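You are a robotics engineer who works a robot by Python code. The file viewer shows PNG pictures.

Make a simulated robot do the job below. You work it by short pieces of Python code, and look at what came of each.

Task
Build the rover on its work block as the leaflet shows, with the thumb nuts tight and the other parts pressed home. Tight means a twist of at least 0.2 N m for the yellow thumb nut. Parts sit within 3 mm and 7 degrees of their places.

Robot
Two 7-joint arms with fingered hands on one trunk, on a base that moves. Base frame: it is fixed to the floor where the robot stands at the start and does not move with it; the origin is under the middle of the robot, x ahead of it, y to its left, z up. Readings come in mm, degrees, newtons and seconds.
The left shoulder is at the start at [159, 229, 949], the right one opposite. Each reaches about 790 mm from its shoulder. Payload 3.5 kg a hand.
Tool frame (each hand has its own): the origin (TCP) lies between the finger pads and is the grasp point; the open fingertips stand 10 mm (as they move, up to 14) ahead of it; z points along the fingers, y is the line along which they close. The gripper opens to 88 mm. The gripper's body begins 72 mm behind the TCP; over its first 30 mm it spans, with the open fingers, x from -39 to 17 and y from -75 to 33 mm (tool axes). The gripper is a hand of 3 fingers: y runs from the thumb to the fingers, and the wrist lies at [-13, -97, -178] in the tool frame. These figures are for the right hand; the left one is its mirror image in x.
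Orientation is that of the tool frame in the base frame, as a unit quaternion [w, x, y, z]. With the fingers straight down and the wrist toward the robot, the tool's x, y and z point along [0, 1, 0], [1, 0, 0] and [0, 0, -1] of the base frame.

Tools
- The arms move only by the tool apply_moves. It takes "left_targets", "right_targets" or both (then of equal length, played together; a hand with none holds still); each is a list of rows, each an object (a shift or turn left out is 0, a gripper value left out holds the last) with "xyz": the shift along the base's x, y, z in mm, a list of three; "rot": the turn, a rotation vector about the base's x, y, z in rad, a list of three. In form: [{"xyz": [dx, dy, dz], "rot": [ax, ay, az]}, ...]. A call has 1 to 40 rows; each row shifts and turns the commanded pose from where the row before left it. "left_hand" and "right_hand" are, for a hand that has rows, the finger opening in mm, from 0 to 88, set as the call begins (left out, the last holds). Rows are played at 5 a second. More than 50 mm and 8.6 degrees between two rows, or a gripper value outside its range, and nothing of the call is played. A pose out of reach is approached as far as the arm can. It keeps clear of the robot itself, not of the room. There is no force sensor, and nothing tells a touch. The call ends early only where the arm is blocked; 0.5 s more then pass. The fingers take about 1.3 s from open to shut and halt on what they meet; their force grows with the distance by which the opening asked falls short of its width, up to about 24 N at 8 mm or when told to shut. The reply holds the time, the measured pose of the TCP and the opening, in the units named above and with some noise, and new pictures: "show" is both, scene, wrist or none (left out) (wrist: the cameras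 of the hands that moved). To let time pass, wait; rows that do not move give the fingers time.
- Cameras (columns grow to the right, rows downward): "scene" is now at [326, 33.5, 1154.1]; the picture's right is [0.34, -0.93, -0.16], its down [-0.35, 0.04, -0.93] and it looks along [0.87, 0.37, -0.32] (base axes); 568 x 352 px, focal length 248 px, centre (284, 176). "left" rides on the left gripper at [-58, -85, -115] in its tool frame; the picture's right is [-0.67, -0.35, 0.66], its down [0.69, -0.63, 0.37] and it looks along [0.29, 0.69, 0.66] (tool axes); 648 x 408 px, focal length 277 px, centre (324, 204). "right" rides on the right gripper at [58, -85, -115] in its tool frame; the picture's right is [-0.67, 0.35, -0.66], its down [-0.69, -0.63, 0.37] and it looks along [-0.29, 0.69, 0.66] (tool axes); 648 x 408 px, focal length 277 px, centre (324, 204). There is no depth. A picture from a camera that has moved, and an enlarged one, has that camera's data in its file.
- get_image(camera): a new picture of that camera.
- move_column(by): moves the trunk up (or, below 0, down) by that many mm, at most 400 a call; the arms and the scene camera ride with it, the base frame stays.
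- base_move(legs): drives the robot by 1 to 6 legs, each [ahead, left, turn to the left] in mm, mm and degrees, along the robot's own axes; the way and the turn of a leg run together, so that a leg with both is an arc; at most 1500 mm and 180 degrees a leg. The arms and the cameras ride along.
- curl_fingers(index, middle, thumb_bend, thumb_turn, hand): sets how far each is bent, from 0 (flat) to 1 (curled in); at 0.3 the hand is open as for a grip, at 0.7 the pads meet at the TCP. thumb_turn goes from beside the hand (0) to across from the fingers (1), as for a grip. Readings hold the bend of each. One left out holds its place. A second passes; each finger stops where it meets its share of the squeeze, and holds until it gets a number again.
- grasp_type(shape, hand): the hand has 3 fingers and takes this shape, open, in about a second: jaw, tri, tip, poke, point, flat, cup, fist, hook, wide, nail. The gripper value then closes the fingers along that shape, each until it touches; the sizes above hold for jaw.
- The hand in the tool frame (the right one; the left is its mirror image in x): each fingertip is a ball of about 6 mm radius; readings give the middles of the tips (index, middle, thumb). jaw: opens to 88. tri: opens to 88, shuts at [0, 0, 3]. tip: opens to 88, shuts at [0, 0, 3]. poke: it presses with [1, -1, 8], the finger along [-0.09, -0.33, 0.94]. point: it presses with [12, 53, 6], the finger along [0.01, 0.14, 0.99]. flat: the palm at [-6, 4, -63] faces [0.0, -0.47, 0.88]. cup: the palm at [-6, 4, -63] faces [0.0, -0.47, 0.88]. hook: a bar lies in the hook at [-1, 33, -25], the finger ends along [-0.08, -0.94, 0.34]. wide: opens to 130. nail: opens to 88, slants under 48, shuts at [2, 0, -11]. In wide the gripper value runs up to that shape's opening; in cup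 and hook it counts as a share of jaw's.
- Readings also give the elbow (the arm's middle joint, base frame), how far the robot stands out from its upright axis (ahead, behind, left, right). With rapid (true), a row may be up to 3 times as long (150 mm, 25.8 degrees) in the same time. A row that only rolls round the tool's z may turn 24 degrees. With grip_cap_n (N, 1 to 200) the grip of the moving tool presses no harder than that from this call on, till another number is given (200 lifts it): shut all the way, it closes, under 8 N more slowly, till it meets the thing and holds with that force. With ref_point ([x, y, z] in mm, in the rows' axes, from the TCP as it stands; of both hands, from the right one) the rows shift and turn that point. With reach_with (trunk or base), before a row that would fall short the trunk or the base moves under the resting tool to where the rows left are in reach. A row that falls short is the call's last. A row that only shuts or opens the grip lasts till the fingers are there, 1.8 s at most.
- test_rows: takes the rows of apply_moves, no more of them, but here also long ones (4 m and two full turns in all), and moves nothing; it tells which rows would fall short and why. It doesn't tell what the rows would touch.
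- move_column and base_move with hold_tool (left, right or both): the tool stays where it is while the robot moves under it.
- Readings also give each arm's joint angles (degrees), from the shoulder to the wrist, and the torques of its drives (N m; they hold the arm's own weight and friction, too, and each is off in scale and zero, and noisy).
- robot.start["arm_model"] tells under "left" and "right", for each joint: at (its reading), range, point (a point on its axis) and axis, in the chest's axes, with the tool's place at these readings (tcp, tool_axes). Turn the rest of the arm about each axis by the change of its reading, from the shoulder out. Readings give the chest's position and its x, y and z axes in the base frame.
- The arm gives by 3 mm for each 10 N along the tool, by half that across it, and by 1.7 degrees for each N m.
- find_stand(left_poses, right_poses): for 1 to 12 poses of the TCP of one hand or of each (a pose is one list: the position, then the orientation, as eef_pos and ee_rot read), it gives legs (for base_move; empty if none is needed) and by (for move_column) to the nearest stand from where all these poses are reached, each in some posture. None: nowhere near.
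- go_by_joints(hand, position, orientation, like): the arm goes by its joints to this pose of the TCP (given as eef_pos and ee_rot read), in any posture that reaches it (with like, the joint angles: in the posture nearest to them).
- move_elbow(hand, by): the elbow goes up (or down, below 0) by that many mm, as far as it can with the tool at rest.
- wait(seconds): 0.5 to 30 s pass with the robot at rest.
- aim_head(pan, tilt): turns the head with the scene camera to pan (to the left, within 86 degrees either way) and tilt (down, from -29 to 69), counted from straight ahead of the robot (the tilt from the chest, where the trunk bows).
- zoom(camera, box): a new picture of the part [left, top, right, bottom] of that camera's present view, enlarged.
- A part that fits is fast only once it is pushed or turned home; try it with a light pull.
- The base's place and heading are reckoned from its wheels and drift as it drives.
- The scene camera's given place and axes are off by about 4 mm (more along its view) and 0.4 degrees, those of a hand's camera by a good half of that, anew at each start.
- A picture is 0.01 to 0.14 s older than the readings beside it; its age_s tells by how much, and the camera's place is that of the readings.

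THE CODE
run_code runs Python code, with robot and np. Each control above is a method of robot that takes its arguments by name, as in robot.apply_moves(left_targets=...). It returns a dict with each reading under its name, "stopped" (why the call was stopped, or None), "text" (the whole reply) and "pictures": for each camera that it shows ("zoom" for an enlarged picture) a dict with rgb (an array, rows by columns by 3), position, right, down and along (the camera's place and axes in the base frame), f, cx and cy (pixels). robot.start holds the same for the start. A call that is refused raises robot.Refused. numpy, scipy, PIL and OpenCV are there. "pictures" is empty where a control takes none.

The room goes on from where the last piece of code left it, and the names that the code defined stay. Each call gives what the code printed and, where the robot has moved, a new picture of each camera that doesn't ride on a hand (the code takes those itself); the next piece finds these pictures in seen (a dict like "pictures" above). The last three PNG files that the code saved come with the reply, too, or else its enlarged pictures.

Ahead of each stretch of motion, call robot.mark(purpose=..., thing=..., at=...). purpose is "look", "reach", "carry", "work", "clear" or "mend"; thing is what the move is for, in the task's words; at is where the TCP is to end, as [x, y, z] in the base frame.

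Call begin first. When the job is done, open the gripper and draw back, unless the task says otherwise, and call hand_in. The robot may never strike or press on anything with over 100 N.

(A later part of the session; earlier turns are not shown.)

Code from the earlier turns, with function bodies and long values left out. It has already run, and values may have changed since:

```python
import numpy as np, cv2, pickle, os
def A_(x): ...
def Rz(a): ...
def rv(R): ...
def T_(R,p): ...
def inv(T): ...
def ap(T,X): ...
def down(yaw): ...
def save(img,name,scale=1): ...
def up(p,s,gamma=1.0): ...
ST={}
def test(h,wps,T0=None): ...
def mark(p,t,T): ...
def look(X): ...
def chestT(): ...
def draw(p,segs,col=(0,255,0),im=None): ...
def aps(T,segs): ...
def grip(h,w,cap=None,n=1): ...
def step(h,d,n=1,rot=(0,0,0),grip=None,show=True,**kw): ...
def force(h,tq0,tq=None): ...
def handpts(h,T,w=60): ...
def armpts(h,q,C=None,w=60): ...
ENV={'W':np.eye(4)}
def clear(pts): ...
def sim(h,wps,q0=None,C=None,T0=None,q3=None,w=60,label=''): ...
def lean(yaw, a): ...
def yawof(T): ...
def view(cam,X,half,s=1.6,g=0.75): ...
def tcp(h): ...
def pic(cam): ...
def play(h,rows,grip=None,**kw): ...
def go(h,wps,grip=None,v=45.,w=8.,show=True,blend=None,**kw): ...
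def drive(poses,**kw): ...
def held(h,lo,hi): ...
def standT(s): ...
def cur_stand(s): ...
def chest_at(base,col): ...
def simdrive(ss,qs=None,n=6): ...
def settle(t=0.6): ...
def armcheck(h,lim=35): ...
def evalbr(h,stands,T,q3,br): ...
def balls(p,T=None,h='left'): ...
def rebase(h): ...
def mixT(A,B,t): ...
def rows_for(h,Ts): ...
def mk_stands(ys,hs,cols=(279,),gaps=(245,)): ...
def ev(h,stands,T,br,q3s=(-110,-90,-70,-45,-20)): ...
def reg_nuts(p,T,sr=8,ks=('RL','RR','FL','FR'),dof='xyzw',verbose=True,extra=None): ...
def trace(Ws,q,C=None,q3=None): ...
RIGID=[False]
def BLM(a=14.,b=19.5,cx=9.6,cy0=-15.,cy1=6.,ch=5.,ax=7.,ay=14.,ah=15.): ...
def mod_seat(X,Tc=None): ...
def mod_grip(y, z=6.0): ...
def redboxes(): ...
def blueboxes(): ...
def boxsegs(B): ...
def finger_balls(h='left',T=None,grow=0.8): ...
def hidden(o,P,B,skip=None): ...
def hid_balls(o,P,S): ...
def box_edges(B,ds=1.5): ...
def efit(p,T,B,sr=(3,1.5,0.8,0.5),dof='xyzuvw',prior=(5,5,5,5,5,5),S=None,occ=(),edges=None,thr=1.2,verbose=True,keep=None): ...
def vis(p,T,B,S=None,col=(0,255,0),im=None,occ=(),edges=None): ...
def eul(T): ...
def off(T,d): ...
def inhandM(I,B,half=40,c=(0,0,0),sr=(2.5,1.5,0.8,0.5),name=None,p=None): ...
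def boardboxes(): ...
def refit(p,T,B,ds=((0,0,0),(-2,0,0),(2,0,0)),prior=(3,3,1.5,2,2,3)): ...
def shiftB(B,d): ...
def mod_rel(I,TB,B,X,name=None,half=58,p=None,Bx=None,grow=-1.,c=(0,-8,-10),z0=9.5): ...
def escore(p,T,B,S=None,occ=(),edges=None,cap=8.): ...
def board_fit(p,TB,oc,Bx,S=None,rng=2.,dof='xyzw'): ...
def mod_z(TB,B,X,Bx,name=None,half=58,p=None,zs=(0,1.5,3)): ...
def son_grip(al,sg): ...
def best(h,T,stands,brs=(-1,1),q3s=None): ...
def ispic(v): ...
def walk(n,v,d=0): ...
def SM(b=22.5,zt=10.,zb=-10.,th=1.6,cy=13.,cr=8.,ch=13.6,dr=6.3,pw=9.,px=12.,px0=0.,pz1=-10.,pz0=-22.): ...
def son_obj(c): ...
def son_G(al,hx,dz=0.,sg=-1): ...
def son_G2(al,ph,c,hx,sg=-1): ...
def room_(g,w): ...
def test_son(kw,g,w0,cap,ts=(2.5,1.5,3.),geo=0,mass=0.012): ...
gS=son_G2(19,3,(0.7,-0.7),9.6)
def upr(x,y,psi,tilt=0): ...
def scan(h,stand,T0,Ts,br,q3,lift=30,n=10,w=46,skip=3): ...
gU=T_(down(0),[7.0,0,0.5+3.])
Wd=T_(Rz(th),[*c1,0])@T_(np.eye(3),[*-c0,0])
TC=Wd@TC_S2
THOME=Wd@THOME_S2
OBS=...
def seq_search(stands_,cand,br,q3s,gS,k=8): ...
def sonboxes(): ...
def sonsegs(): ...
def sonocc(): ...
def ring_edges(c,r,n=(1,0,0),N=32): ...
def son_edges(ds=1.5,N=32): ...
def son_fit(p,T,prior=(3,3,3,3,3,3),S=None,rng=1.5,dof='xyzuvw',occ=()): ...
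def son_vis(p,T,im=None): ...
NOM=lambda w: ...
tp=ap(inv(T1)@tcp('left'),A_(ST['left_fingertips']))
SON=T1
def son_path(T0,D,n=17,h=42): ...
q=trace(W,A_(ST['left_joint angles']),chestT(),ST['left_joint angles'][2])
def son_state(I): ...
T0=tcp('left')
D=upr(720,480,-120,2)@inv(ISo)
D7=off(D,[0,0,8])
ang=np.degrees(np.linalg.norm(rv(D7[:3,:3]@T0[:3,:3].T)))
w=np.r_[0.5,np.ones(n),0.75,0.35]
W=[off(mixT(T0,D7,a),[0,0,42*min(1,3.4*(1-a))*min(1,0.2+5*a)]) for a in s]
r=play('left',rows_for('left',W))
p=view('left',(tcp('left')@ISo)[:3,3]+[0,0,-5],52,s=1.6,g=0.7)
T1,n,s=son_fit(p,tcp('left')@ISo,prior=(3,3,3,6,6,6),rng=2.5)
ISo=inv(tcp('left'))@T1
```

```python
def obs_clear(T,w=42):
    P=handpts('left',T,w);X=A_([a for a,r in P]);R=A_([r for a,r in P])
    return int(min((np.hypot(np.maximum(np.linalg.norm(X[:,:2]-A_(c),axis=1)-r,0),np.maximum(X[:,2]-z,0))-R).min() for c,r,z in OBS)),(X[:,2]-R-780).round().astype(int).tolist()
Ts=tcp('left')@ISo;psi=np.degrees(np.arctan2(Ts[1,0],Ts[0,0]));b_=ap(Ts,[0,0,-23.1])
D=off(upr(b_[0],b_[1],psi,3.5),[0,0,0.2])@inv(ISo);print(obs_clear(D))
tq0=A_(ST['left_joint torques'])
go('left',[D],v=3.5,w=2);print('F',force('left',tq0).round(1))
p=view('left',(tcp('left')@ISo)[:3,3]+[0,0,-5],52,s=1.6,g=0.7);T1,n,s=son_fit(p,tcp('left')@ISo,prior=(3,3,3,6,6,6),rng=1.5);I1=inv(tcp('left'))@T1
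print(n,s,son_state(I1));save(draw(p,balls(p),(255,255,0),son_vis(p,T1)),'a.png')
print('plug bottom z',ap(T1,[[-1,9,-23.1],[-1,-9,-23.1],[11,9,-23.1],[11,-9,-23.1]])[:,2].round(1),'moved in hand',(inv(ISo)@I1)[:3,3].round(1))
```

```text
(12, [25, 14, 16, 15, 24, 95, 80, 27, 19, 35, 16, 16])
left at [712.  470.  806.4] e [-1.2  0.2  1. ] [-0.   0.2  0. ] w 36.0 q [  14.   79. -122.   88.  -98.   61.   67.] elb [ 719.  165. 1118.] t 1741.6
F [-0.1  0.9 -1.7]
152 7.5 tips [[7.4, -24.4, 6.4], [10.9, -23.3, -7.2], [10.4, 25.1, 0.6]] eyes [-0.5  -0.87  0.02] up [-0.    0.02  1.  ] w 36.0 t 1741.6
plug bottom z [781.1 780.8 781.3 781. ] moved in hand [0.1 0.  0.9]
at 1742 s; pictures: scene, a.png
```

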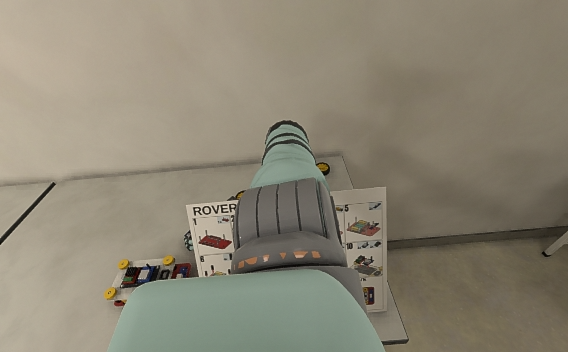

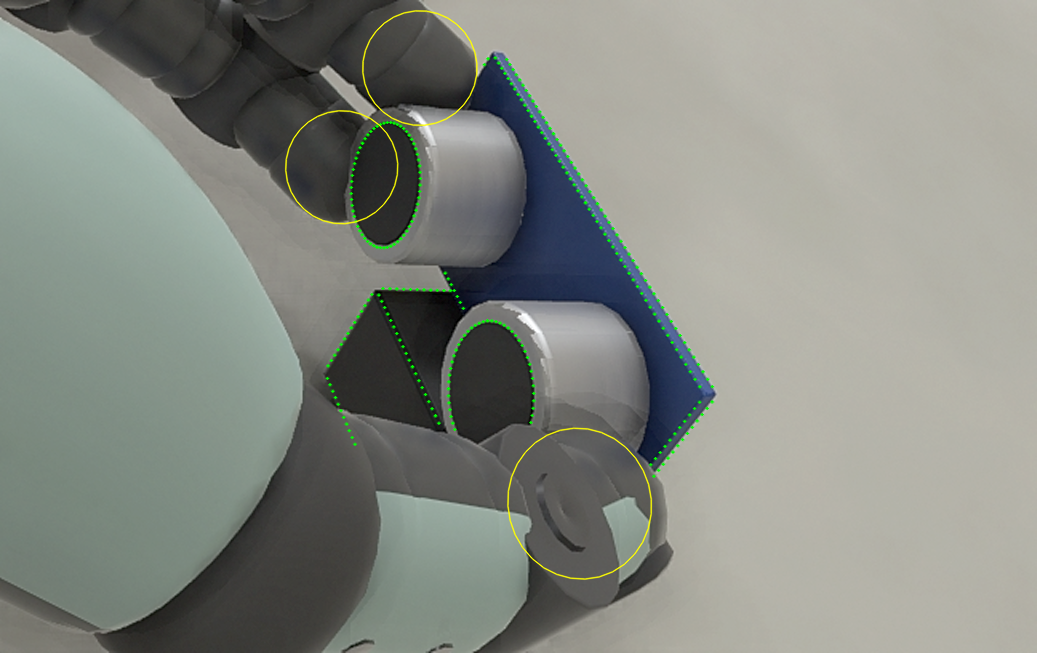

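```python
SONU=T1.copy();T=tcp('left')
mark('clear','sonar',T@T_(np.eye(3),[0,0,-30]))
step('left',[0,0,0.5],1,grip=50,show=False,grip_cap_n=200)
go('left',[off(T@T_(np.eye(3),[0,0,-28]),[0,0,8])],grip=56,v=14);RIGID[0]=False
p=view('left',SONU[:3,3]+[0,0,-5],52,s=1.6,g=0.7);T1,n,s=son_fit(p,SONU,prior=(3,3,3,3,3,6),rng=2.5);print(n,s,T1[:3,3].round(1),eul(T1));SONU=T_(Rz(yawof(T1)),T1[:3,3])
save(son_vis(p,T1),'a.png')
SONP=T_(Rz(yawof(TC)),TC[:3,3])@T_(np.eye(3),[54.3,0,34.4+23.1])
ys=[440,480,520,560,600];hs=[-50,-40,-30,-20,-10,0];stands=mk_stands(ys,hs,gaps=(245,))
for br in (1,-1):
    sc=[np.minimum(ev('left',stands,T,br)[0],ev('left',stands,off(T,[0,0,50]),br)[0]).reshape(len(ys),-1) for T in (SONU@gU,SONP@gU)]
    print('branch',br,hs)
    for i,y in enumerate(ys): print('%4d:'%y,' |'.join(' '.join('%2d'%v if v>0 else ' .' for v in x[i]) for x in sc))
```

```text
left at [698.7 447.  823.2] e [0.7 1.3 0.1] [-0.2  0.3  0.1] w 56.2 q [  20.   82. -125.   95. -100.   63.   71.] elb [ 725.  150. 1138.] t 1744.1
163 7.2 [716.6 479.5 804.3] [   0.5   -0.7 -120.2]
branch 1 [-50, -40, -30, -20, -10, 0]
 440: 58 65 56 35  .  . | 6  8 16 22 32 31
 480: 59 65 51 23  .  . | 6  9 18 21 26 28
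 520: 61 61 44  .  .  . | 7 13 12 20 21 25
 560: 65 55 33  .  .  . | 7 10 12 20 17 24
 600: 62 46  .  .  .  . |10 12 14 17 15 24
branch -1 [-50, -40, -30, -20, -10, 0]
 440: 30 40 47 34  .  . | 6 10 16 24 32 33
 480: 36 45 50 23  .  . | 6 11 18 27 33 33
 520: 41 49 43  .  .  . | 8 14 22 31 33 33
 560: 46 53 32  .  .  . |11 18 26 33 33 33
 600: 50 45  .  .  .  . |15 23 32 33 33 33
at 1744 s; pictures: scene, a.png
```

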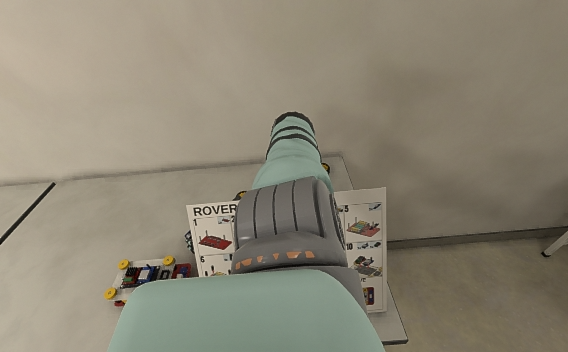

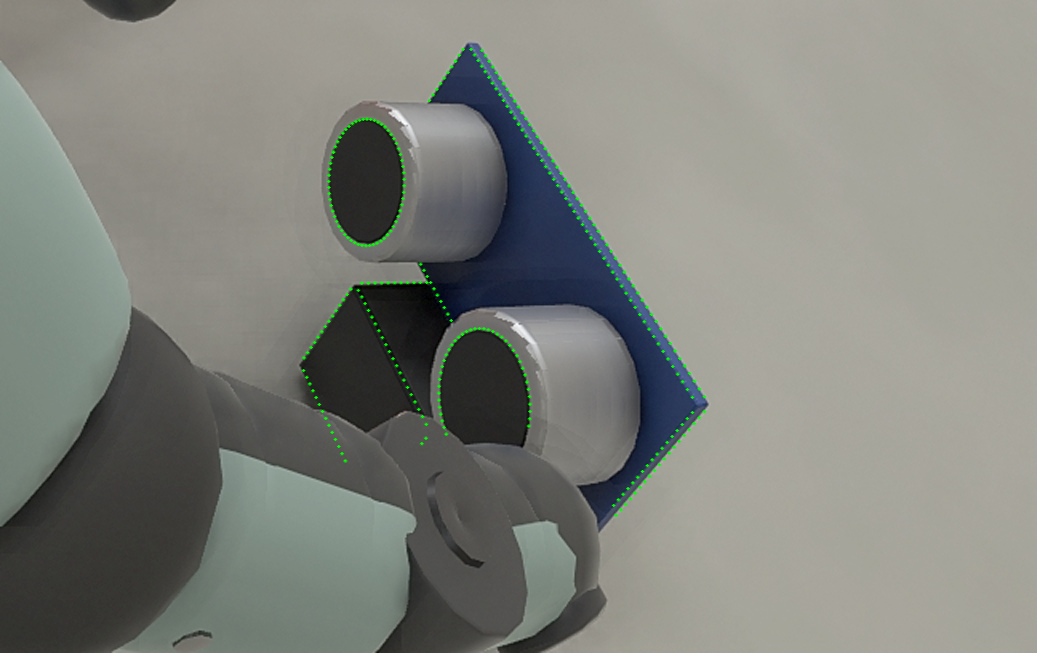

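```python
for s_ in ((163,480,-24),(161,520,-27),(165,440,-20)):
    C=standT(cur_stand(s_))@chest_at((0,0,0),279);print(s_)
    for br in (1,-1):
        for q3 in (-100,-80,-60,-40):
            m,dl,q,X=evalbr('left',[(*s_,279)],inv(ENV['W'])@SONP@gU,q3,br);m2,dl2,q2,X=evalbr('left',[(*s_,279)],inv(ENV['W'])@SONU@gU,q3,br)
            print(' br',br,'place',int(m[0]),int(dl[0]),q[0].round().astype(int),'grip',int(m2[0]),int(dl2[0]),q2[0].round().astype(int))
```

```text
(163, 480, -24)
 br 1 place 6 65 [  67   67 -100  116 -134   22 -165] grip 38 139 [  67   36 -100   40  -47   68   53]
 br 1 place -4 65 [  51   67  -80  116 -128   34  176] grip 38 139 [ 60  36 -80  40 -69  73  57]
 br 1 place 9 65 [  36   63  -60  116 -129   47  162] grip 37 139 [ 54  34 -60  40 -91  80  58]
 br 1 place 25 65 [  21   53  -40  115 -136   63  147] grip 37 139 [  49   30  -40   40 -114   89   57]
 br -1 place 28 65 [  67   67 -100  116   58  -22   26] grip -6 139 [  67   36 -100   40  170  -68  -90]
 br -1 place 28 65 [ 51  67 -80 116  69 -34  13] grip 12 139 [ 60  36 -80  40 151 -73 -82]
 br -1 place 28 65 [ 36  63 -60 116  75 -47   6] grip 29 139 [ 54  34 -60  40 135 -80 -76]
 br -1 place 29 65 [ 21  53 -40 115  78 -63   1] grip 37 139 [ 49  30 -40  40 119 -89 -71]
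(161, 520, -27)
 br 1 place 16 65 [  68   64 -100  115 -141   25 -156] grip 36 139 [  67   35 -100   39  -46   66   56]
 br 1 place -4 65 [  52   64  -80  115 -134   36 -176] grip 36 139 [ 61  35 -80  39 -68  71  60]
 br 1 place 4 65 [  37   59  -60  114 -135   49  168] grip 36 139 [ 55  33 -60  38 -90  78  62]
 br 1 place 21 65 [  23   49  -40  114 -141   66  151] grip 36 139 [  50   29  -40   38 -113   87   60]
 br -1 place 29 65 [  68   64 -100  115   52  -25   37] grip -6 139 [  67   35 -100   39  171  -66  -88]
 br -1 place 29 65 [ 52  64 -80 115  64 -36  22] grip 12 139 [ 61  35 -80  39 151 -71 -80]
 br -1 place 29 65 [ 37  59 -60 114  71 -49  14] grip 30 139 [ 55  33 -60  38 134 -78 -74]
 br -1 place 30 65 [ 23  49 -40 114  75 -66   7] grip 36 139 [ 50  29 -40  38 118 -87 -70]
(165, 440, -20)
 br 1 place -7 65 [  66   69 -100  115 -121   20  179] grip 34 139 [  67   35 -100   37  -49   73   48]
 br 1 place 7 65 [  51   69  -80  115 -119   32  165] grip 34 139 [ 61  35 -80  37 -71  77  52]
 br 1 place 18 65 [  35   65  -60  115 -122   46  153] grip 34 139 [ 55  33 -60  37 -93  84  53]
 br 1 place 29 65 [  21   55  -40  114 -130   62  140] grip 34 139 [  51   29  -40   36 -115   92   51]
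 br -1 place 28 65 [  66   69 -100  115   69  -20    9] grip -7 139 [  67   35 -100   37  172  -73  -92]
 br -1 place 28 65 [ 51  69 -80 115  78 -32   1] grip 11 139 [ 61  35 -80  37 153 -77 -85]
 br -1 place 29 65 [ 35  65 -60 115  81 -46  -3] grip 28 139 [ 55  33 -60  37 136 -84 -79]
 br -1 place 29 65 [ 21  55 -40 114  84 -62  -6] grip 34 139 [ 51  29 -40  36 120 -92 -74]
at 1744 s; pictures: none, as the robot has not moved
```

```python
def whl_grip(al,h=12.):
    """tool in the wheel frame (z along the axle, toward the spokes; origin on the inner face)"""
    R=lean(0,al);return T_(R,A_([0,0,h])-R@A_([1.2,0,3.]))
def whl_seat(side,spin,Tc=None,Y=52.):
    Tc=T_(Rz(yawof(TC)),TC[:3,3]) if Tc is None else Tc
    R=np.c_[[1,0,0],[0,0,-side],[0,side,0]];return Tc@T_(R@Rz(spin),[-29,side*Y,11])
WB=T_(np.eye(3),[999,51,780.5]);WA=T_(np.eye(3),[*ap(Wd,[863,349,0])[:2],780.5])
print(np.linalg.det(whl_seat(1,0)[:3,:3]),(whl_seat(1,0)@whl_grip(40))[:3,:3].round(2),(whl_seat(-1,0)@whl_grip(40))[:3,:3].round(2))
stF=[(436-0.0575*y-238,y,h_,c) for y in (100,160,230) for h_ in (-85,-72) for c in (200,240,279)]
stA=mk_stands([300,380,460,540],[-70,-55,-40,-25],cols=(240,279),gaps=(242,))
for nm,Wh,sts in (('B',WB,stF),('A',WA,stA)):
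    for al in (40,-40):
        print(nm,'lean',al)
        for br in (1,-1):
            o=[]
            for yw in range(-150,181,30):
                sc,inf=ev('left',sts,Wh@T_(Rz(yw),[0,0,0])@whl_grip(al),br,(-105,-80,-55));o.append('%d:%d'%(yw,sc.max()) if sc.max()>0 else '')
            print('   br',br,' '.join(x for x in o if x))
```

```text
0.9999999999999996 [[-0.64  0.06 -0.76]
 [-0.04 -1.   -0.05]
 [-0.77  0.    0.64]] [[ 0.64  0.06  0.76]
 [ 0.04 -1.    0.05]
 [ 0.77  0.   -0.64]]
B lean 40
   br 1 0:28 30:17 60:24 90:31
   br -1 0:28 30:54 60:37 90:24
B lean -40
   br 1 -90:45 -60:24 -30:23 0:22
   br -1 -90:9 -60:56 -30:53 0:22
A lean 40
   br 1 -30:62 0:61 30:20 60:6 90:18 120:39
   br -1 -30:58 0:60 30:34 60:20 90:28 120:39
A lean -40
   br 1 -150:44 -120:67 -90:61 -60:22 -30:5 0:19 30:39
   br -1 -150:14 -120:20 -90:70 -60:47 -30:27 0:42 30:41
at 1744 s; pictures: none, as the robot has not moved
```

```python
ys=[200,300,400,480,560,640];hs=[-70,-55,-40,-25,-10,5];stands=mk_stands(ys,hs,gaps=(250,))
for side,al,spins in ((-1,40,(0,25)),(1,-40,(0,-25)),(1,40,(180,)),(-1,-40,(180,))):
    for sp in spins:
        T=whl_seat(side,sp)@whl_grip(al);print('side',side,'lean',al,'spin',sp,'z',T[:3,2].round(2),'y',T[:3,1].round(2),'wrist',ap(T,[13,-97,-178]).round(0))
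        r=[ev('left',stands,T,br,(-100,-75,-50,-25))[0].reshape(len(ys),-1) for br in (1,-1)]
        for i,y in enumerate(ys): print('%4d:'%y,' |'.join(' '.join('%2d'%v if v>0 else ' .' for v in x[i]) for x in r))
```

```text
side -1 lean 40 spin 0 z [ 0.76  0.05 -0.64] y [ 0.06 -1.    0.  ] wrist [353. 660. 946.]
 200: 16 36 40 36 36 41 |10 26 40 36 36 40
 300: 22 32 25 23 25 31 |22 32 25 23 25 31
 400: 24 19 16 16 19 23 |26 19 16 17 21 27
 480: 17 14 13 15 13 10 |17 14 15 17 22 29
 560: 11  6 17  8 14  9 |14 15 17 21 27 35
 640:  0 14 22 19 18 14 |15 18 22 29 36 38
side -1 lean 40 spin 25 z [ 0.78 -0.22 -0.58] y [ 0.06 -0.9   0.42] wrist [350. 704. 893.]
 200:  5 22 33 49 53 58 | 3  0 10 16 16 10
 300: 18 27 42 39 40 46 | 4 20 31 37 37 32
 400: 25 35 31 30 34 39 |25 35 31 30 33 39
 480: 33 28 27 28 32 39 |33 28 27 28 32 39
 560: 27 26 27 30 34 41 |27 26 27 29 35 42
 640: 26 27 31 34 38 43 |26 27 31 35 41 43
side 1 lean -40 spin 0 z [-0.76 -0.05 -0.64] y [ 0.06 -1.    0.  ] wrist [757. 686. 928.]
 200:  .  .  .  .  .  . | .  .  .  .  .  .
 300: 32 42 39  .  .  . |32 38 20  .  .  .
 400: 49 61 54 35  .  . |47 25  9 13  .  .
 480: 57 65 58 37  .  . |40 19  9 20  .  .
 560: 60 69 56 28  .  . |34 14 17 27  .  .
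 640: 63 66 49  .  .  . |29 11 24  .  .  .
side 1 lean -40 spin -25 z [-0.75 -0.32 -0.58] y [ 0.06 -0.9   0.42] wrist [755. 722. 877.]
 200:  .  .  .  .  .  . | .  .  .  .  .  .
 300:  .  .  .  .  .  . | .  .  .  .  .  .
 400: 25 36 28  .  .  . |25 36 28  .  .  .
 480: 46 50 39  .  .  . |46 47 35  .  .  .
 560: 52 52 40  .  .  . |47 41 31  .  .  .
 640: 52 52 32  .  .  . |47 38 31  .  .  .
side 1 lean 40 spin 180 z [-0.76 -0.05 -0.64] y [-0.06  1.   -0.  ] wrist [754. 492. 946.]
 200: 40 54 47 36  .  . |27 33 27 27  .  .
 300: 55 56 47 34  .  . |26 22 18 14  .  .
 400: 57 48 43 25  .  . |18 15  6  4  .  .
 480: 61 47 36  .  .  . |11  6  0  .  .  .
 560: 51 45 24  .  .  . | 9  2  1  .  .  .
 640: 47 33  .  .  .  . | 5  .  .  .  .  .
side -1 lean -40 spin 180 z [ 0.76  0.05 -0.64] y [-0.06  1.    0.  ] wrist [350. 466. 928.]
 200: 24 24 20 21 23 29 |24 24 20 21 22 28
 300: 14  9 18 21 25 31 |14  9 18 16 24 24
 400: 11 20 23 20 27 31 |11 20 18  0 25  8
 480:  0 24 14  4 26 16 | 0 24 12  . 22  1
 560:  . 13  6  . 12  5 | 5 13  6  . 12  5
 640:  .  .  2  .  0  . |12  .  2  .  0  .
at 1744 s; pictures: none, as the robot has not moved
```

```python
for s_ in ((160,450,-22),(150,470,-25),(140,450,-22)):
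    for q3 in (-60,-45,-30):
        m,dl,q,X=evalbr('left',[(*s_,238)],inv(ENV['W'])@SONP@gU,q3,1);m2,dl2,q2,X=evalbr('left',[(*s_,238)],inv(ENV['W'])@SONU@gU,q3,1)
        print(s_,'place',int(m[0]),int(dl[0]),q[0].round().astype(int),'grip',int(m2[0]),int(dl2[0]),q2[0].round().astype(int))
gU=T_(down(0),[6.9,-1.9,0.+3.])
Hs=off(SONU@gU,[0,0,75]);T=tcp('left')
W=[off(mixT(T,Hs,0.25),[-5,-12,32]),off(mixT(T,Hs,0.6),[0,-5,22]),Hs]
q=sim('left',W,w=40);test('left',W)
```

```text
(160, 450, -22) place 10 65 [  41   72  -60  123 -122   46  162] grip 54 139 [ 56  44 -60  56 -91  81  65]
(160, 450, -22) place 18 65 [  30   66  -45  123 -126   57  153] grip 53 139 [  51   40  -45   56 -107   90   64]
(160, 450, -22) place 21 65 [  20   56  -30  122 -134   72  142] grip 39 139 [  46   35  -30   56 -125   99   60]
(150, 470, -25) place 6 65 [  41   72  -60  122 -124   45  165] grip 52 139 [ 56  45 -60  55 -90  80  66]
(150, 470, -25) place 15 65 [  30   67  -45  122 -127   56  156] grip 52 139 [  50   41  -45   55 -106   88   65]
(150, 470, -25) place 22 65 [  20   56  -30  121 -134   71  145] grip 40 139 [  46   36  -30   54 -123   98   62]
(140, 450, -22) place 15 65 [  43   72  -60  119 -117   46  157] grip 44 139 [ 59  41 -60  46 -92  85  59]
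(140, 450, -22) place 22 65 [  32   66  -45  119 -122   57  149] grip 43 139 [  54   37  -45   46 -108   93   58]
(140, 450, -22) place 26 65 [  22   56  -30  118 -131   72  139] grip 38 139 [  51   33  -30   46 -125  101   54]
 q [  21.  104. -125.  103.  -73.   47.   52.] err 0 margin 22(j3) leaf/wall/table [ 49. 270.  50.] elbow [ 725.  182. 1247.]
 q [  -1.  104. -125.   88.    5.   59.  -23.] err 0 margin 22(j3) leaf/wall/table [ 72. 213.  91.] elbow [ 721.  206. 1253.]
 q [ -29.   81. -125.   62.   25.  129.  -66.] err 0 margin 22(j3) leaf/wall/table [ 72. 209. 116.] elbow [ 699.  295. 1166.]
every row is in reach
left fingertips at the last pose, as now bent (base frame): [[690.0, 449.0, 879.0], [703.0, 441.0, 879.0], [729.0, 506.0, 880.0]]
at 1744 s; pictures: scene
```

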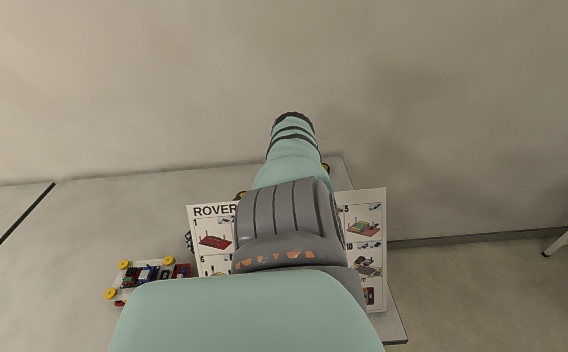

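```python
mark('reach','sonar',SONU@gU)
go('left',W,grip=34,v=40,w=8.3);armcheck('left',30)
SS=cur_stand((140,450,-22));mid=(138,300,-54);simdrive([mid,SS])
r=drive([mid,SS],hold_tool='left');armcheck('left',30);print(r['left_eef_pos'],r['left_joint angles'])
r=look([600,520,800]);settle(0.3)
ps=view('scene',ap(TC,[5,0,35]),120,g=0.85);save(ps,'a.png')
save(up(pic('left'),1.5,0.8),'b.png')
```

```text
left at [711.5 474.8 882.6] e [-0.   1.1  0.8] [0.  0.  0.1] w 32.4 q [ -38.   82. -111.   62.   22.  124.  -61.] elb [ 698.  301. 1179.] t 1748.0
 sw 156 clear [ 82. 228. 131.]
left leaf/wall/table [ 80. 228. 131.] tcp path [[710.0, 479.0], [597.0, 676.0], [435.0, 836.0], [282.0, 976.0], [96.0, 1068.0]] z 883.0
right leaf/wall/table [176. 509. 415.] tcp path [[52.0, -353.0], [179.0, -299.0], [288.0, -214.0], [432.0, -74.0], [531.0, 100.0]] z 1200.0
gaps [235, 236, 239, 244, 252, 261, 272, 265, 261, 260, 261, 264, 270]
t 1757.5 base [133.0, 460.3, -21.7] chest [132.2, 464.7, 1201.2] trunk [-278.0, 177.0] stopped None []
took 9.5 stands out [606.0, 260.0, 474.0, 549.0]
 sw 3 clear [129. 230. 134.]
[711.3, 481.7, 883.1] [66.0, 52.8, -69.9, 64.2, -80.6, 80.5, 70.6]
at 1759 s; pictures: scene, a.png, b.png
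```

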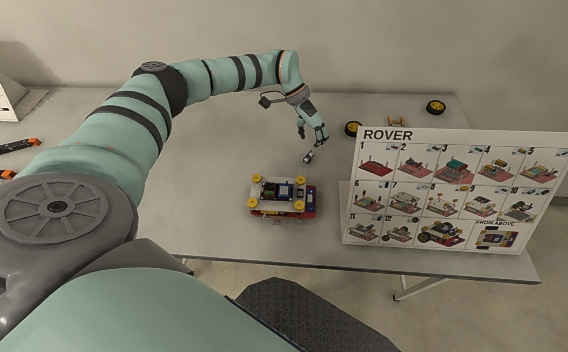

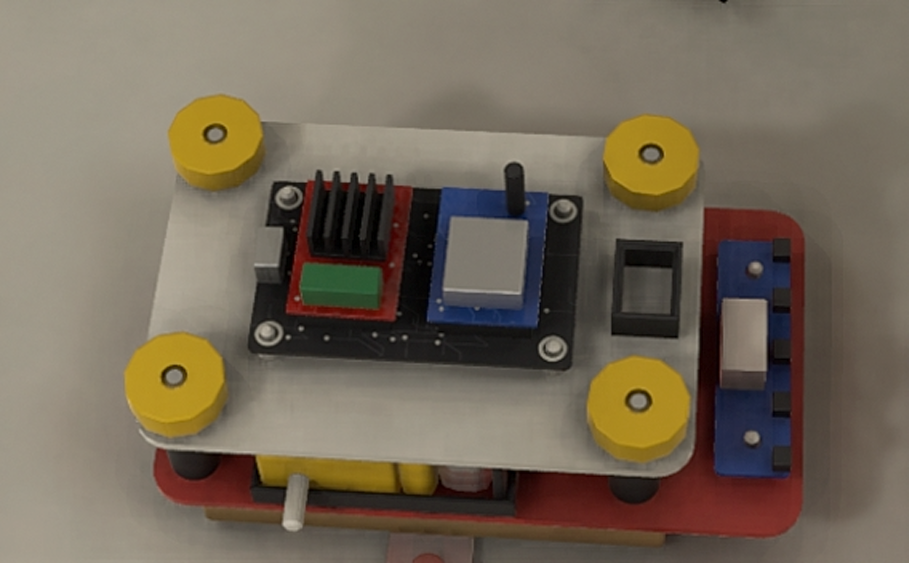

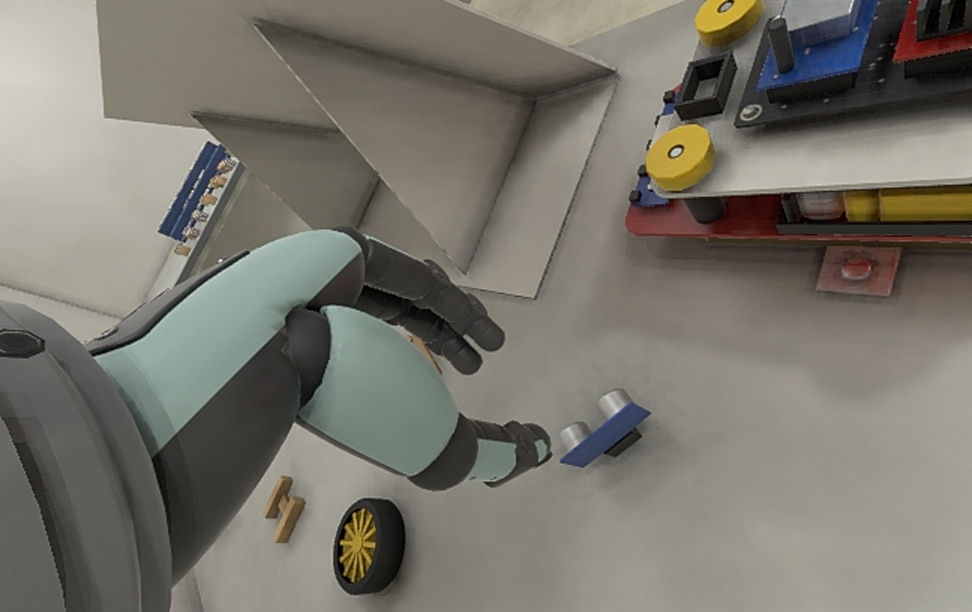

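```python
def rereg(p,sr=18):
    global TC,THOME,OBS,WA,WB
    Ts,_=reg_nuts(p,TC,sr);Wd=T_(Rz(yawof(Ts)),[Ts[0,3],Ts[1,3],0])@inv(T_(Rz(yawof(TC)),[TC[0,3],TC[1,3],0]))
    ENV['W']=Wd@ENV['W'];TC=Wd@TC;THOME=Wd@THOME;WA=Wd@WA;WB=Wd@WB;OBS=[(tuple(ap(Wd,[*c,0])[:2]),r,z) for c,r,z in OBS];return Wd
Wd_=rereg(ps);PS3=ps;SONU=Wd_@SONU
rebase('left');p=view('left',SONU[:3,3]+[0,0,-5],50,s=1.6,g=0.7);T1,n,s=son_fit(p,SONU,prior=(5,5,1.5,1,1,4),rng=4);print(n,s,T1[:3,3].round(1),eul(T1),SONU[:3,3].round(1))
save(son_vis(p,T1),'a.png');PU1=p
pk=view('scene',ap(TC,[59,0,40]),40,s=1.8,g=0.6);PK1=pk
SOC=[(50.9,67.7,-11.5,11.5,34.4,44.7)]
save(draw(pk,aps(TC,boxsegs(SOC))),'b.png')
pw=view('left',ap(TC,[59,0,40]),40,s=1.6,g=0.6);PK2=pw;save(draw(pw,aps(TC,boxsegs(SOC))),'c.png')
```

```text
['nRL', 'nRR', 'nFL', 'nFR']
C [553.44 550.46 810.32] [  0.     0.   -86.04] sd [0.27 0.7  1.14 0.18] 
 rms 0.08 [('s0.nRR', 0.09), ('s0.nRL', 0.08), ('s0.nFR', 0.08)] cam dev [0.]
Traceback (most recent call last):
  File "code691", line 6, in <module>
    rebase('left');p=view('left',SONU[:3,3]+[0,0,-5],50,s=1.6,g=0.7);T1,n,s=son_fit(p,SONU,prior=(5,5,1.5,1,1,4),rng=4);print(n,s,T1[:3,3].round(1),eul(T1),SONU[:3,3].round(1))
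    ~~~~~~^^^^^^^^
KeyError: 'left'
at 1759 s; pictures: none, as the robot has not moved
```

```python
tcp('left');rebase('left');p=view('left',SONU[:3,3]+[0,0,-5],50,s=1.6,g=0.7);T1,n,s=son_fit(p,SONU,prior=(5,5,1.5,1,1,4),rng=4);print(n,s,T1[:3,3].round(1),eul(T1),SONU[:3,3].round(1))
save(son_vis(p,T1),'a.png');PU1=p
pk=view('scene',ap(TC,[59,0,40]),40,s=1.8,g=0.6);PK1=pk
SOC=[(50.9,67.7,-11.5,11.5,34.4,44.7)]
save(draw(pk,aps(TC,boxsegs(SOC))),'b.png')
pw=view('left',ap(TC,[59,0,40]),40,s=1.6,g=0.6);PK2=pw;save(draw(pw,aps(TC,boxsegs(SOC))),'c.png')
```

```text
168 6.9 [717.6 487.  803.8] [  -0.6    0.8 -119.3] [715.2 483.8 804.3]
at 1759 s; pictures: a.png, b.png, c.png
```

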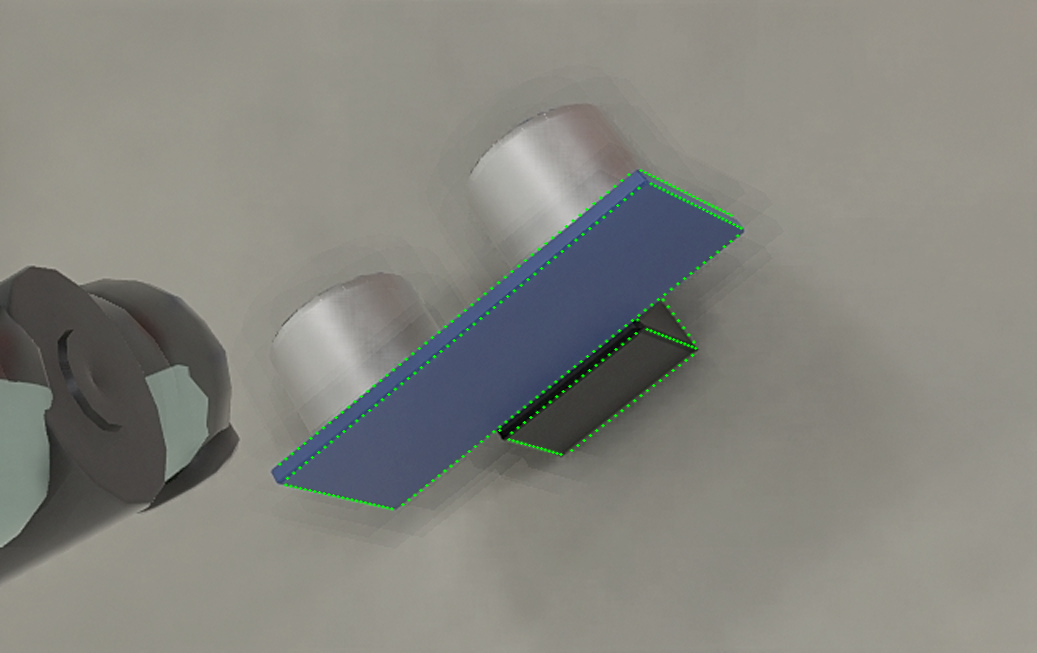

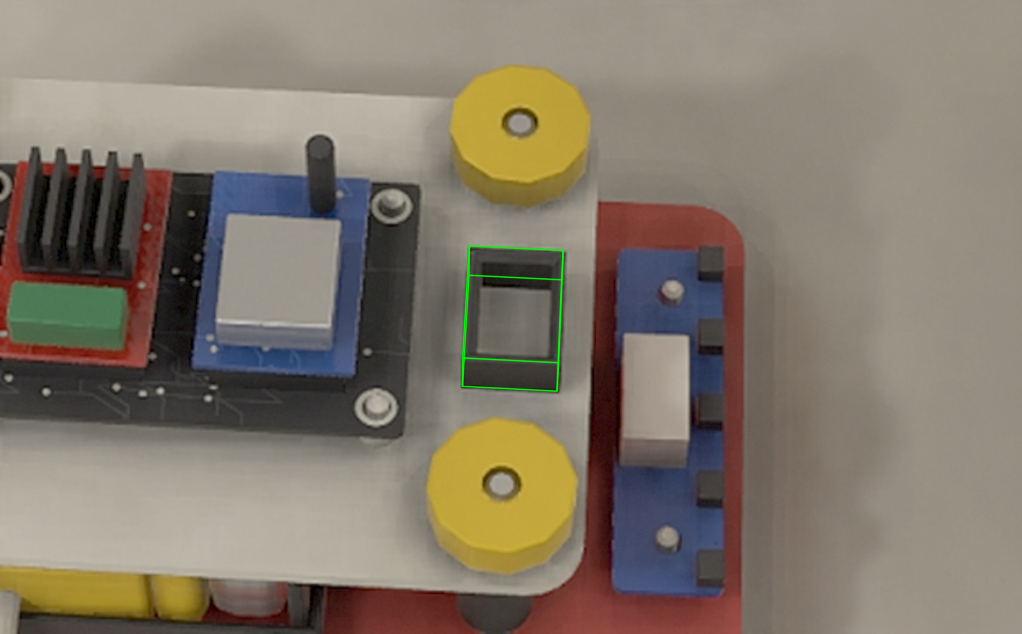

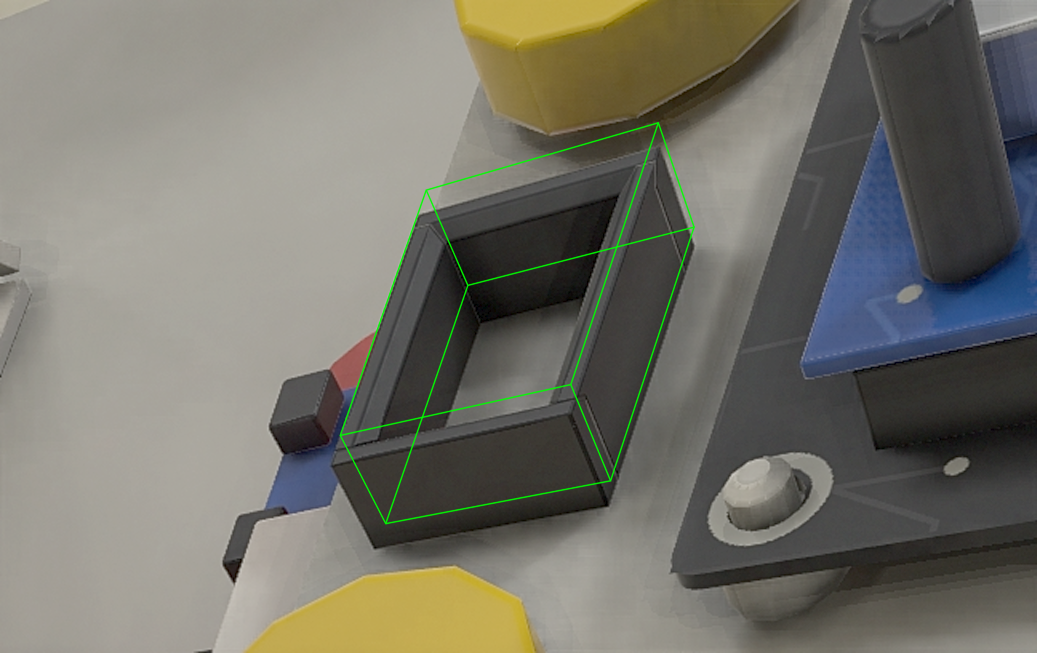

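```python
SONU=T_(Rz(yawof(T1)),T1[:3,3]);G=SONU@gU
TOPB=shiftB(boardboxes()[:1],[-0.55,-0.1,41.9])+shiftB(redboxes(),[-17.55,-0.1,52.3])+shiftB(blueboxes(),[18.5,-0.1,52.3])+SOC
TCa,sc=board_fit(PK2,off(TC,[3,1,0]),[],TOPB,rng=2.5);print(TCa[:3,3].round(1),yawof(TCa),sc);save(vis(PK2,TCa,TOPB),'b.png')
SONP=TCa@T_(np.eye(3),[54.3,0,34.4+23.1])
test('left',[G,off(G,[0,0,85]),off(SONP@gU,[0,0,22]),SONP@gU])
go('left',[off(G,[0,0,22]),off(G,[0,0,1])],grip=30,v=24);rebase('left')
p=view('left',SONU[:3,3]+[0,0,-5],46,s=1.6,g=0.7);T1,n,s=son_fit(p,SONU,prior=(3,3,1.5,0.5,0.5,2),rng=2);print(n,s,T1[:3,3].round(1),eul(T1))
print('tips',ap(inv(T1)@tcp('left'),A_(ST['left_fingertips'])).round(1).tolist(),'nominal',ap(inv(T1)@tcp('left'),NOM(30)).round(1).tolist())
save(draw(p,balls(p),(255,255,0),son_vis(p,T1)),'a.png');SONU=T1
pk=view('scene',SONU[:3,3],40,s=1.8,g=0.6);save(pk,'c.png')
```

```text
[558.6 551.9 811.2] -87.12345510095676 4.0
every row is in reach
left fingertips at the last pose, as now bent (base frame): [[555.0, 467.0, 869.0], [569.0, 468.0, 868.0], [557.0, 515.0, 869.0]]
left at [712.1 482.1 807.6] e [-1.2  0.6 -0.4] [ 0.   0.1 -0.1] w 31.4 q [ 61.  45. -71.  52. -80.  77.  63.] elb [ 549.  712. 1101.] t 1761.1
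111 6.4 [717.2 487.4 804.6] [  -0.3    1.6 -119.4]
tips [[27.6, -8.3, 0.5], [27.9, 6.5, 1.1], [-14.6, -2.9, 0.4]] nominal [[27.9, -7.9, 0.3], [27.9, 6.4, 0.4], [-15.3, -2.6, -0.2]]
at 1761 s; pictures: scene, b.png, a.png, c.png
```

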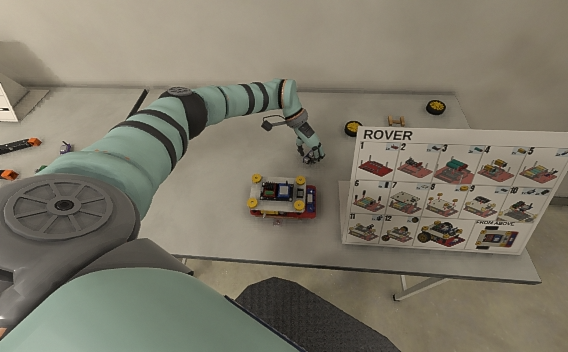

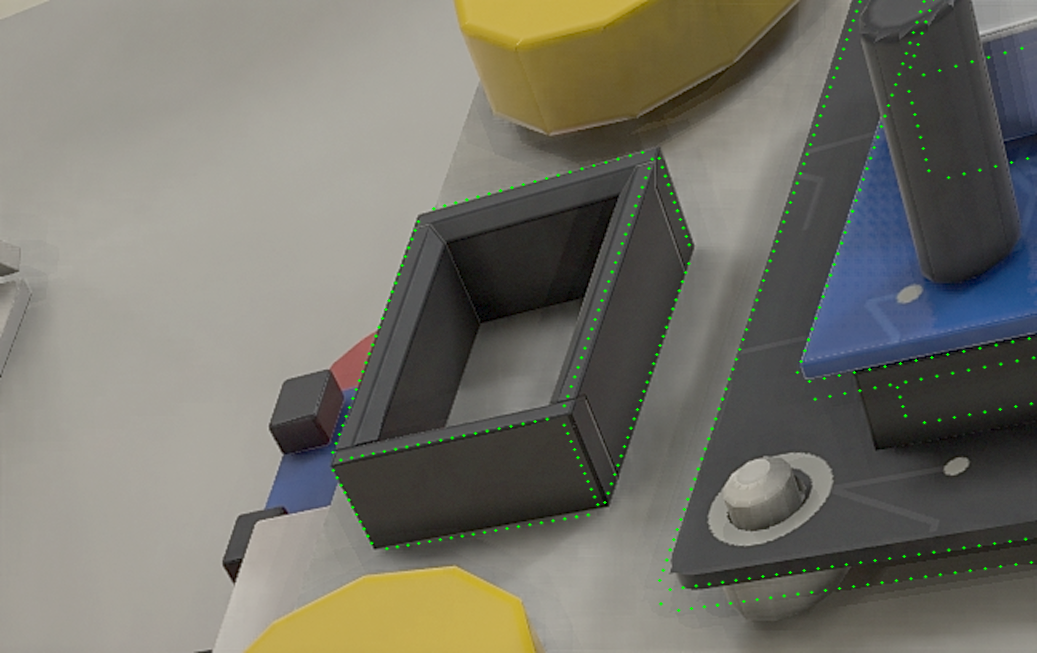

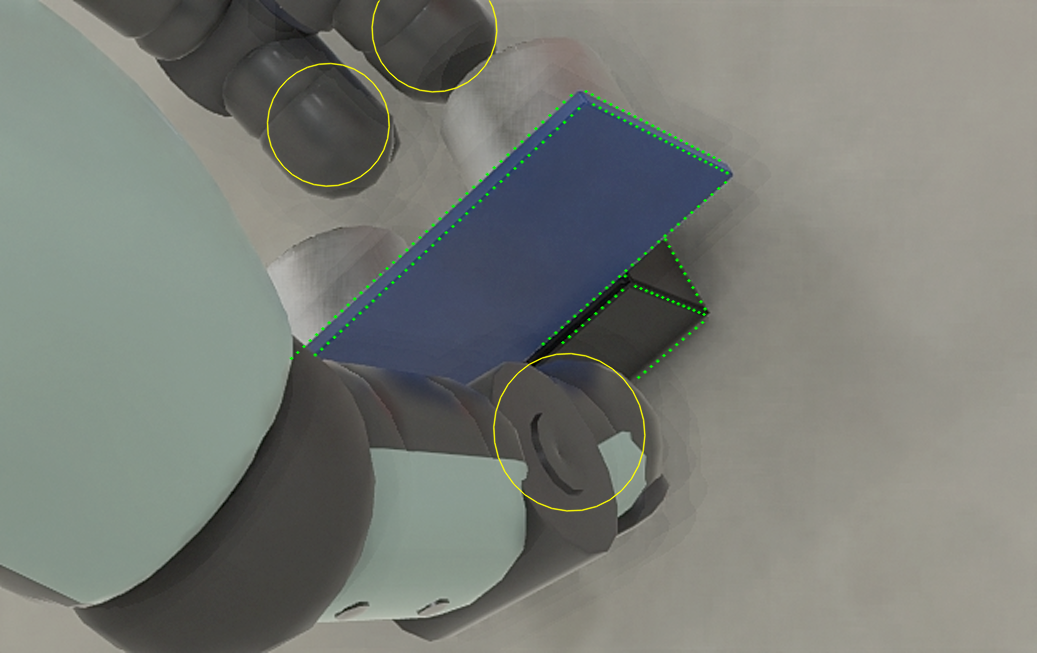

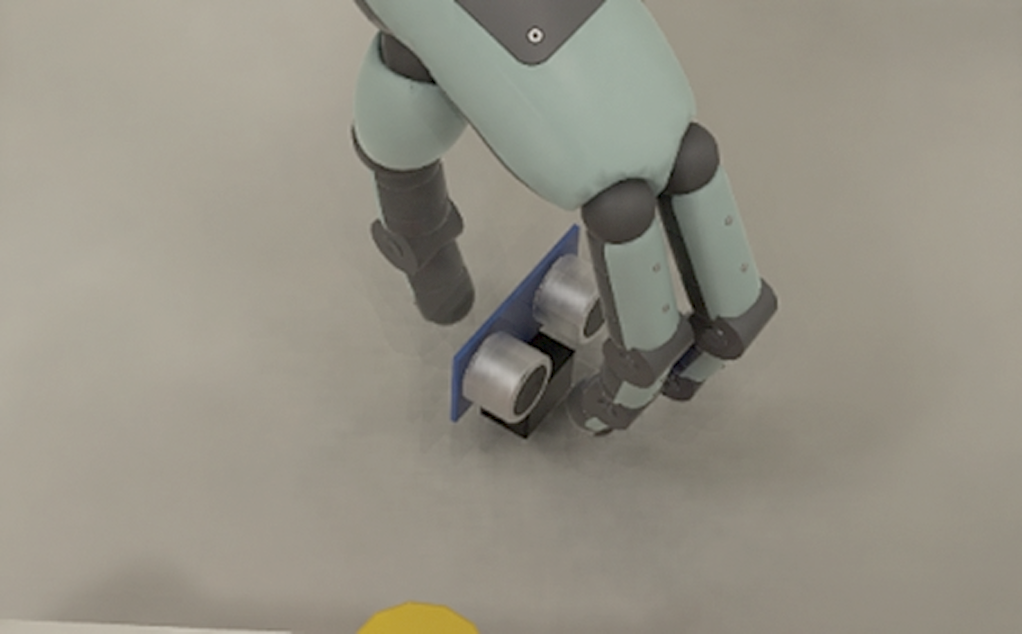

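```python
step('left',SONU[:3,:3]@A_([0.8,0.4,-0.3]),1,grip=0,show=False,grip_cap_n=4);grip('left',0,4)
RIGID[0]=True
p=view('left',SONU[:3,3]+[0,0,-5],46,s=1.6,g=0.7);T1,n,s=son_fit(p,SONU,prior=(3,3,1.5,3,3,3),rng=2);ISo=inv(tcp('left'))@T1
print(n,s,son_state(ISo));save(draw(p,balls(p),(255,255,0),son_vis(p,T1)),'b.png')
held('left',7,15)
mark('carry','sonar',SONP@inv(ISo))
step('left',[0,0,12],2,show=False)
p=view('left',(tcp('left')@ISo)[:3,3]+[0,0,-5],46,s=1.6,g=0.7);T1,n,s=son_fit(p,tcp('left')@ISo,prior=(2,2,2,4,4,4));ISo=inv(tcp('left'))@T1
print(n,s,son_state(ISo));save(draw(p,balls(p),(255,255,0),son_vis(p,T1)),'a.png')
pk=view('scene',T1[:3,3],40,s=1.8,g=0.6);save(pk,'c.png')
```

```text
width 10.5 tips [[-4.9, 8.6, 4.6], [9.9, 10.0, 2.9], [0.0, -12.9, 2.2]] pos [711.1, 481.4, 808.0] None
89 6.3 tips [[15.1, -8.4, 2.6], [16.1, 6.5, 4.1], [-6.5, -3.9, 4.6]] eyes [-0.51 -0.86 -0.02] up [-0.02 -0.01  1.  ] w 10.5 t 1763.0
88 6.5 tips [[14.9, -8.4, 2.9], [16.2, 6.5, 4.3], [-6.7, -3.5, 4.9]] eyes [-0.49 -0.87 -0.01] up [-0.02 -0.    1.  ] w 10.4 t 1763.7
at 1764 s; pictures: scene, b.png, a.png, c.png
```

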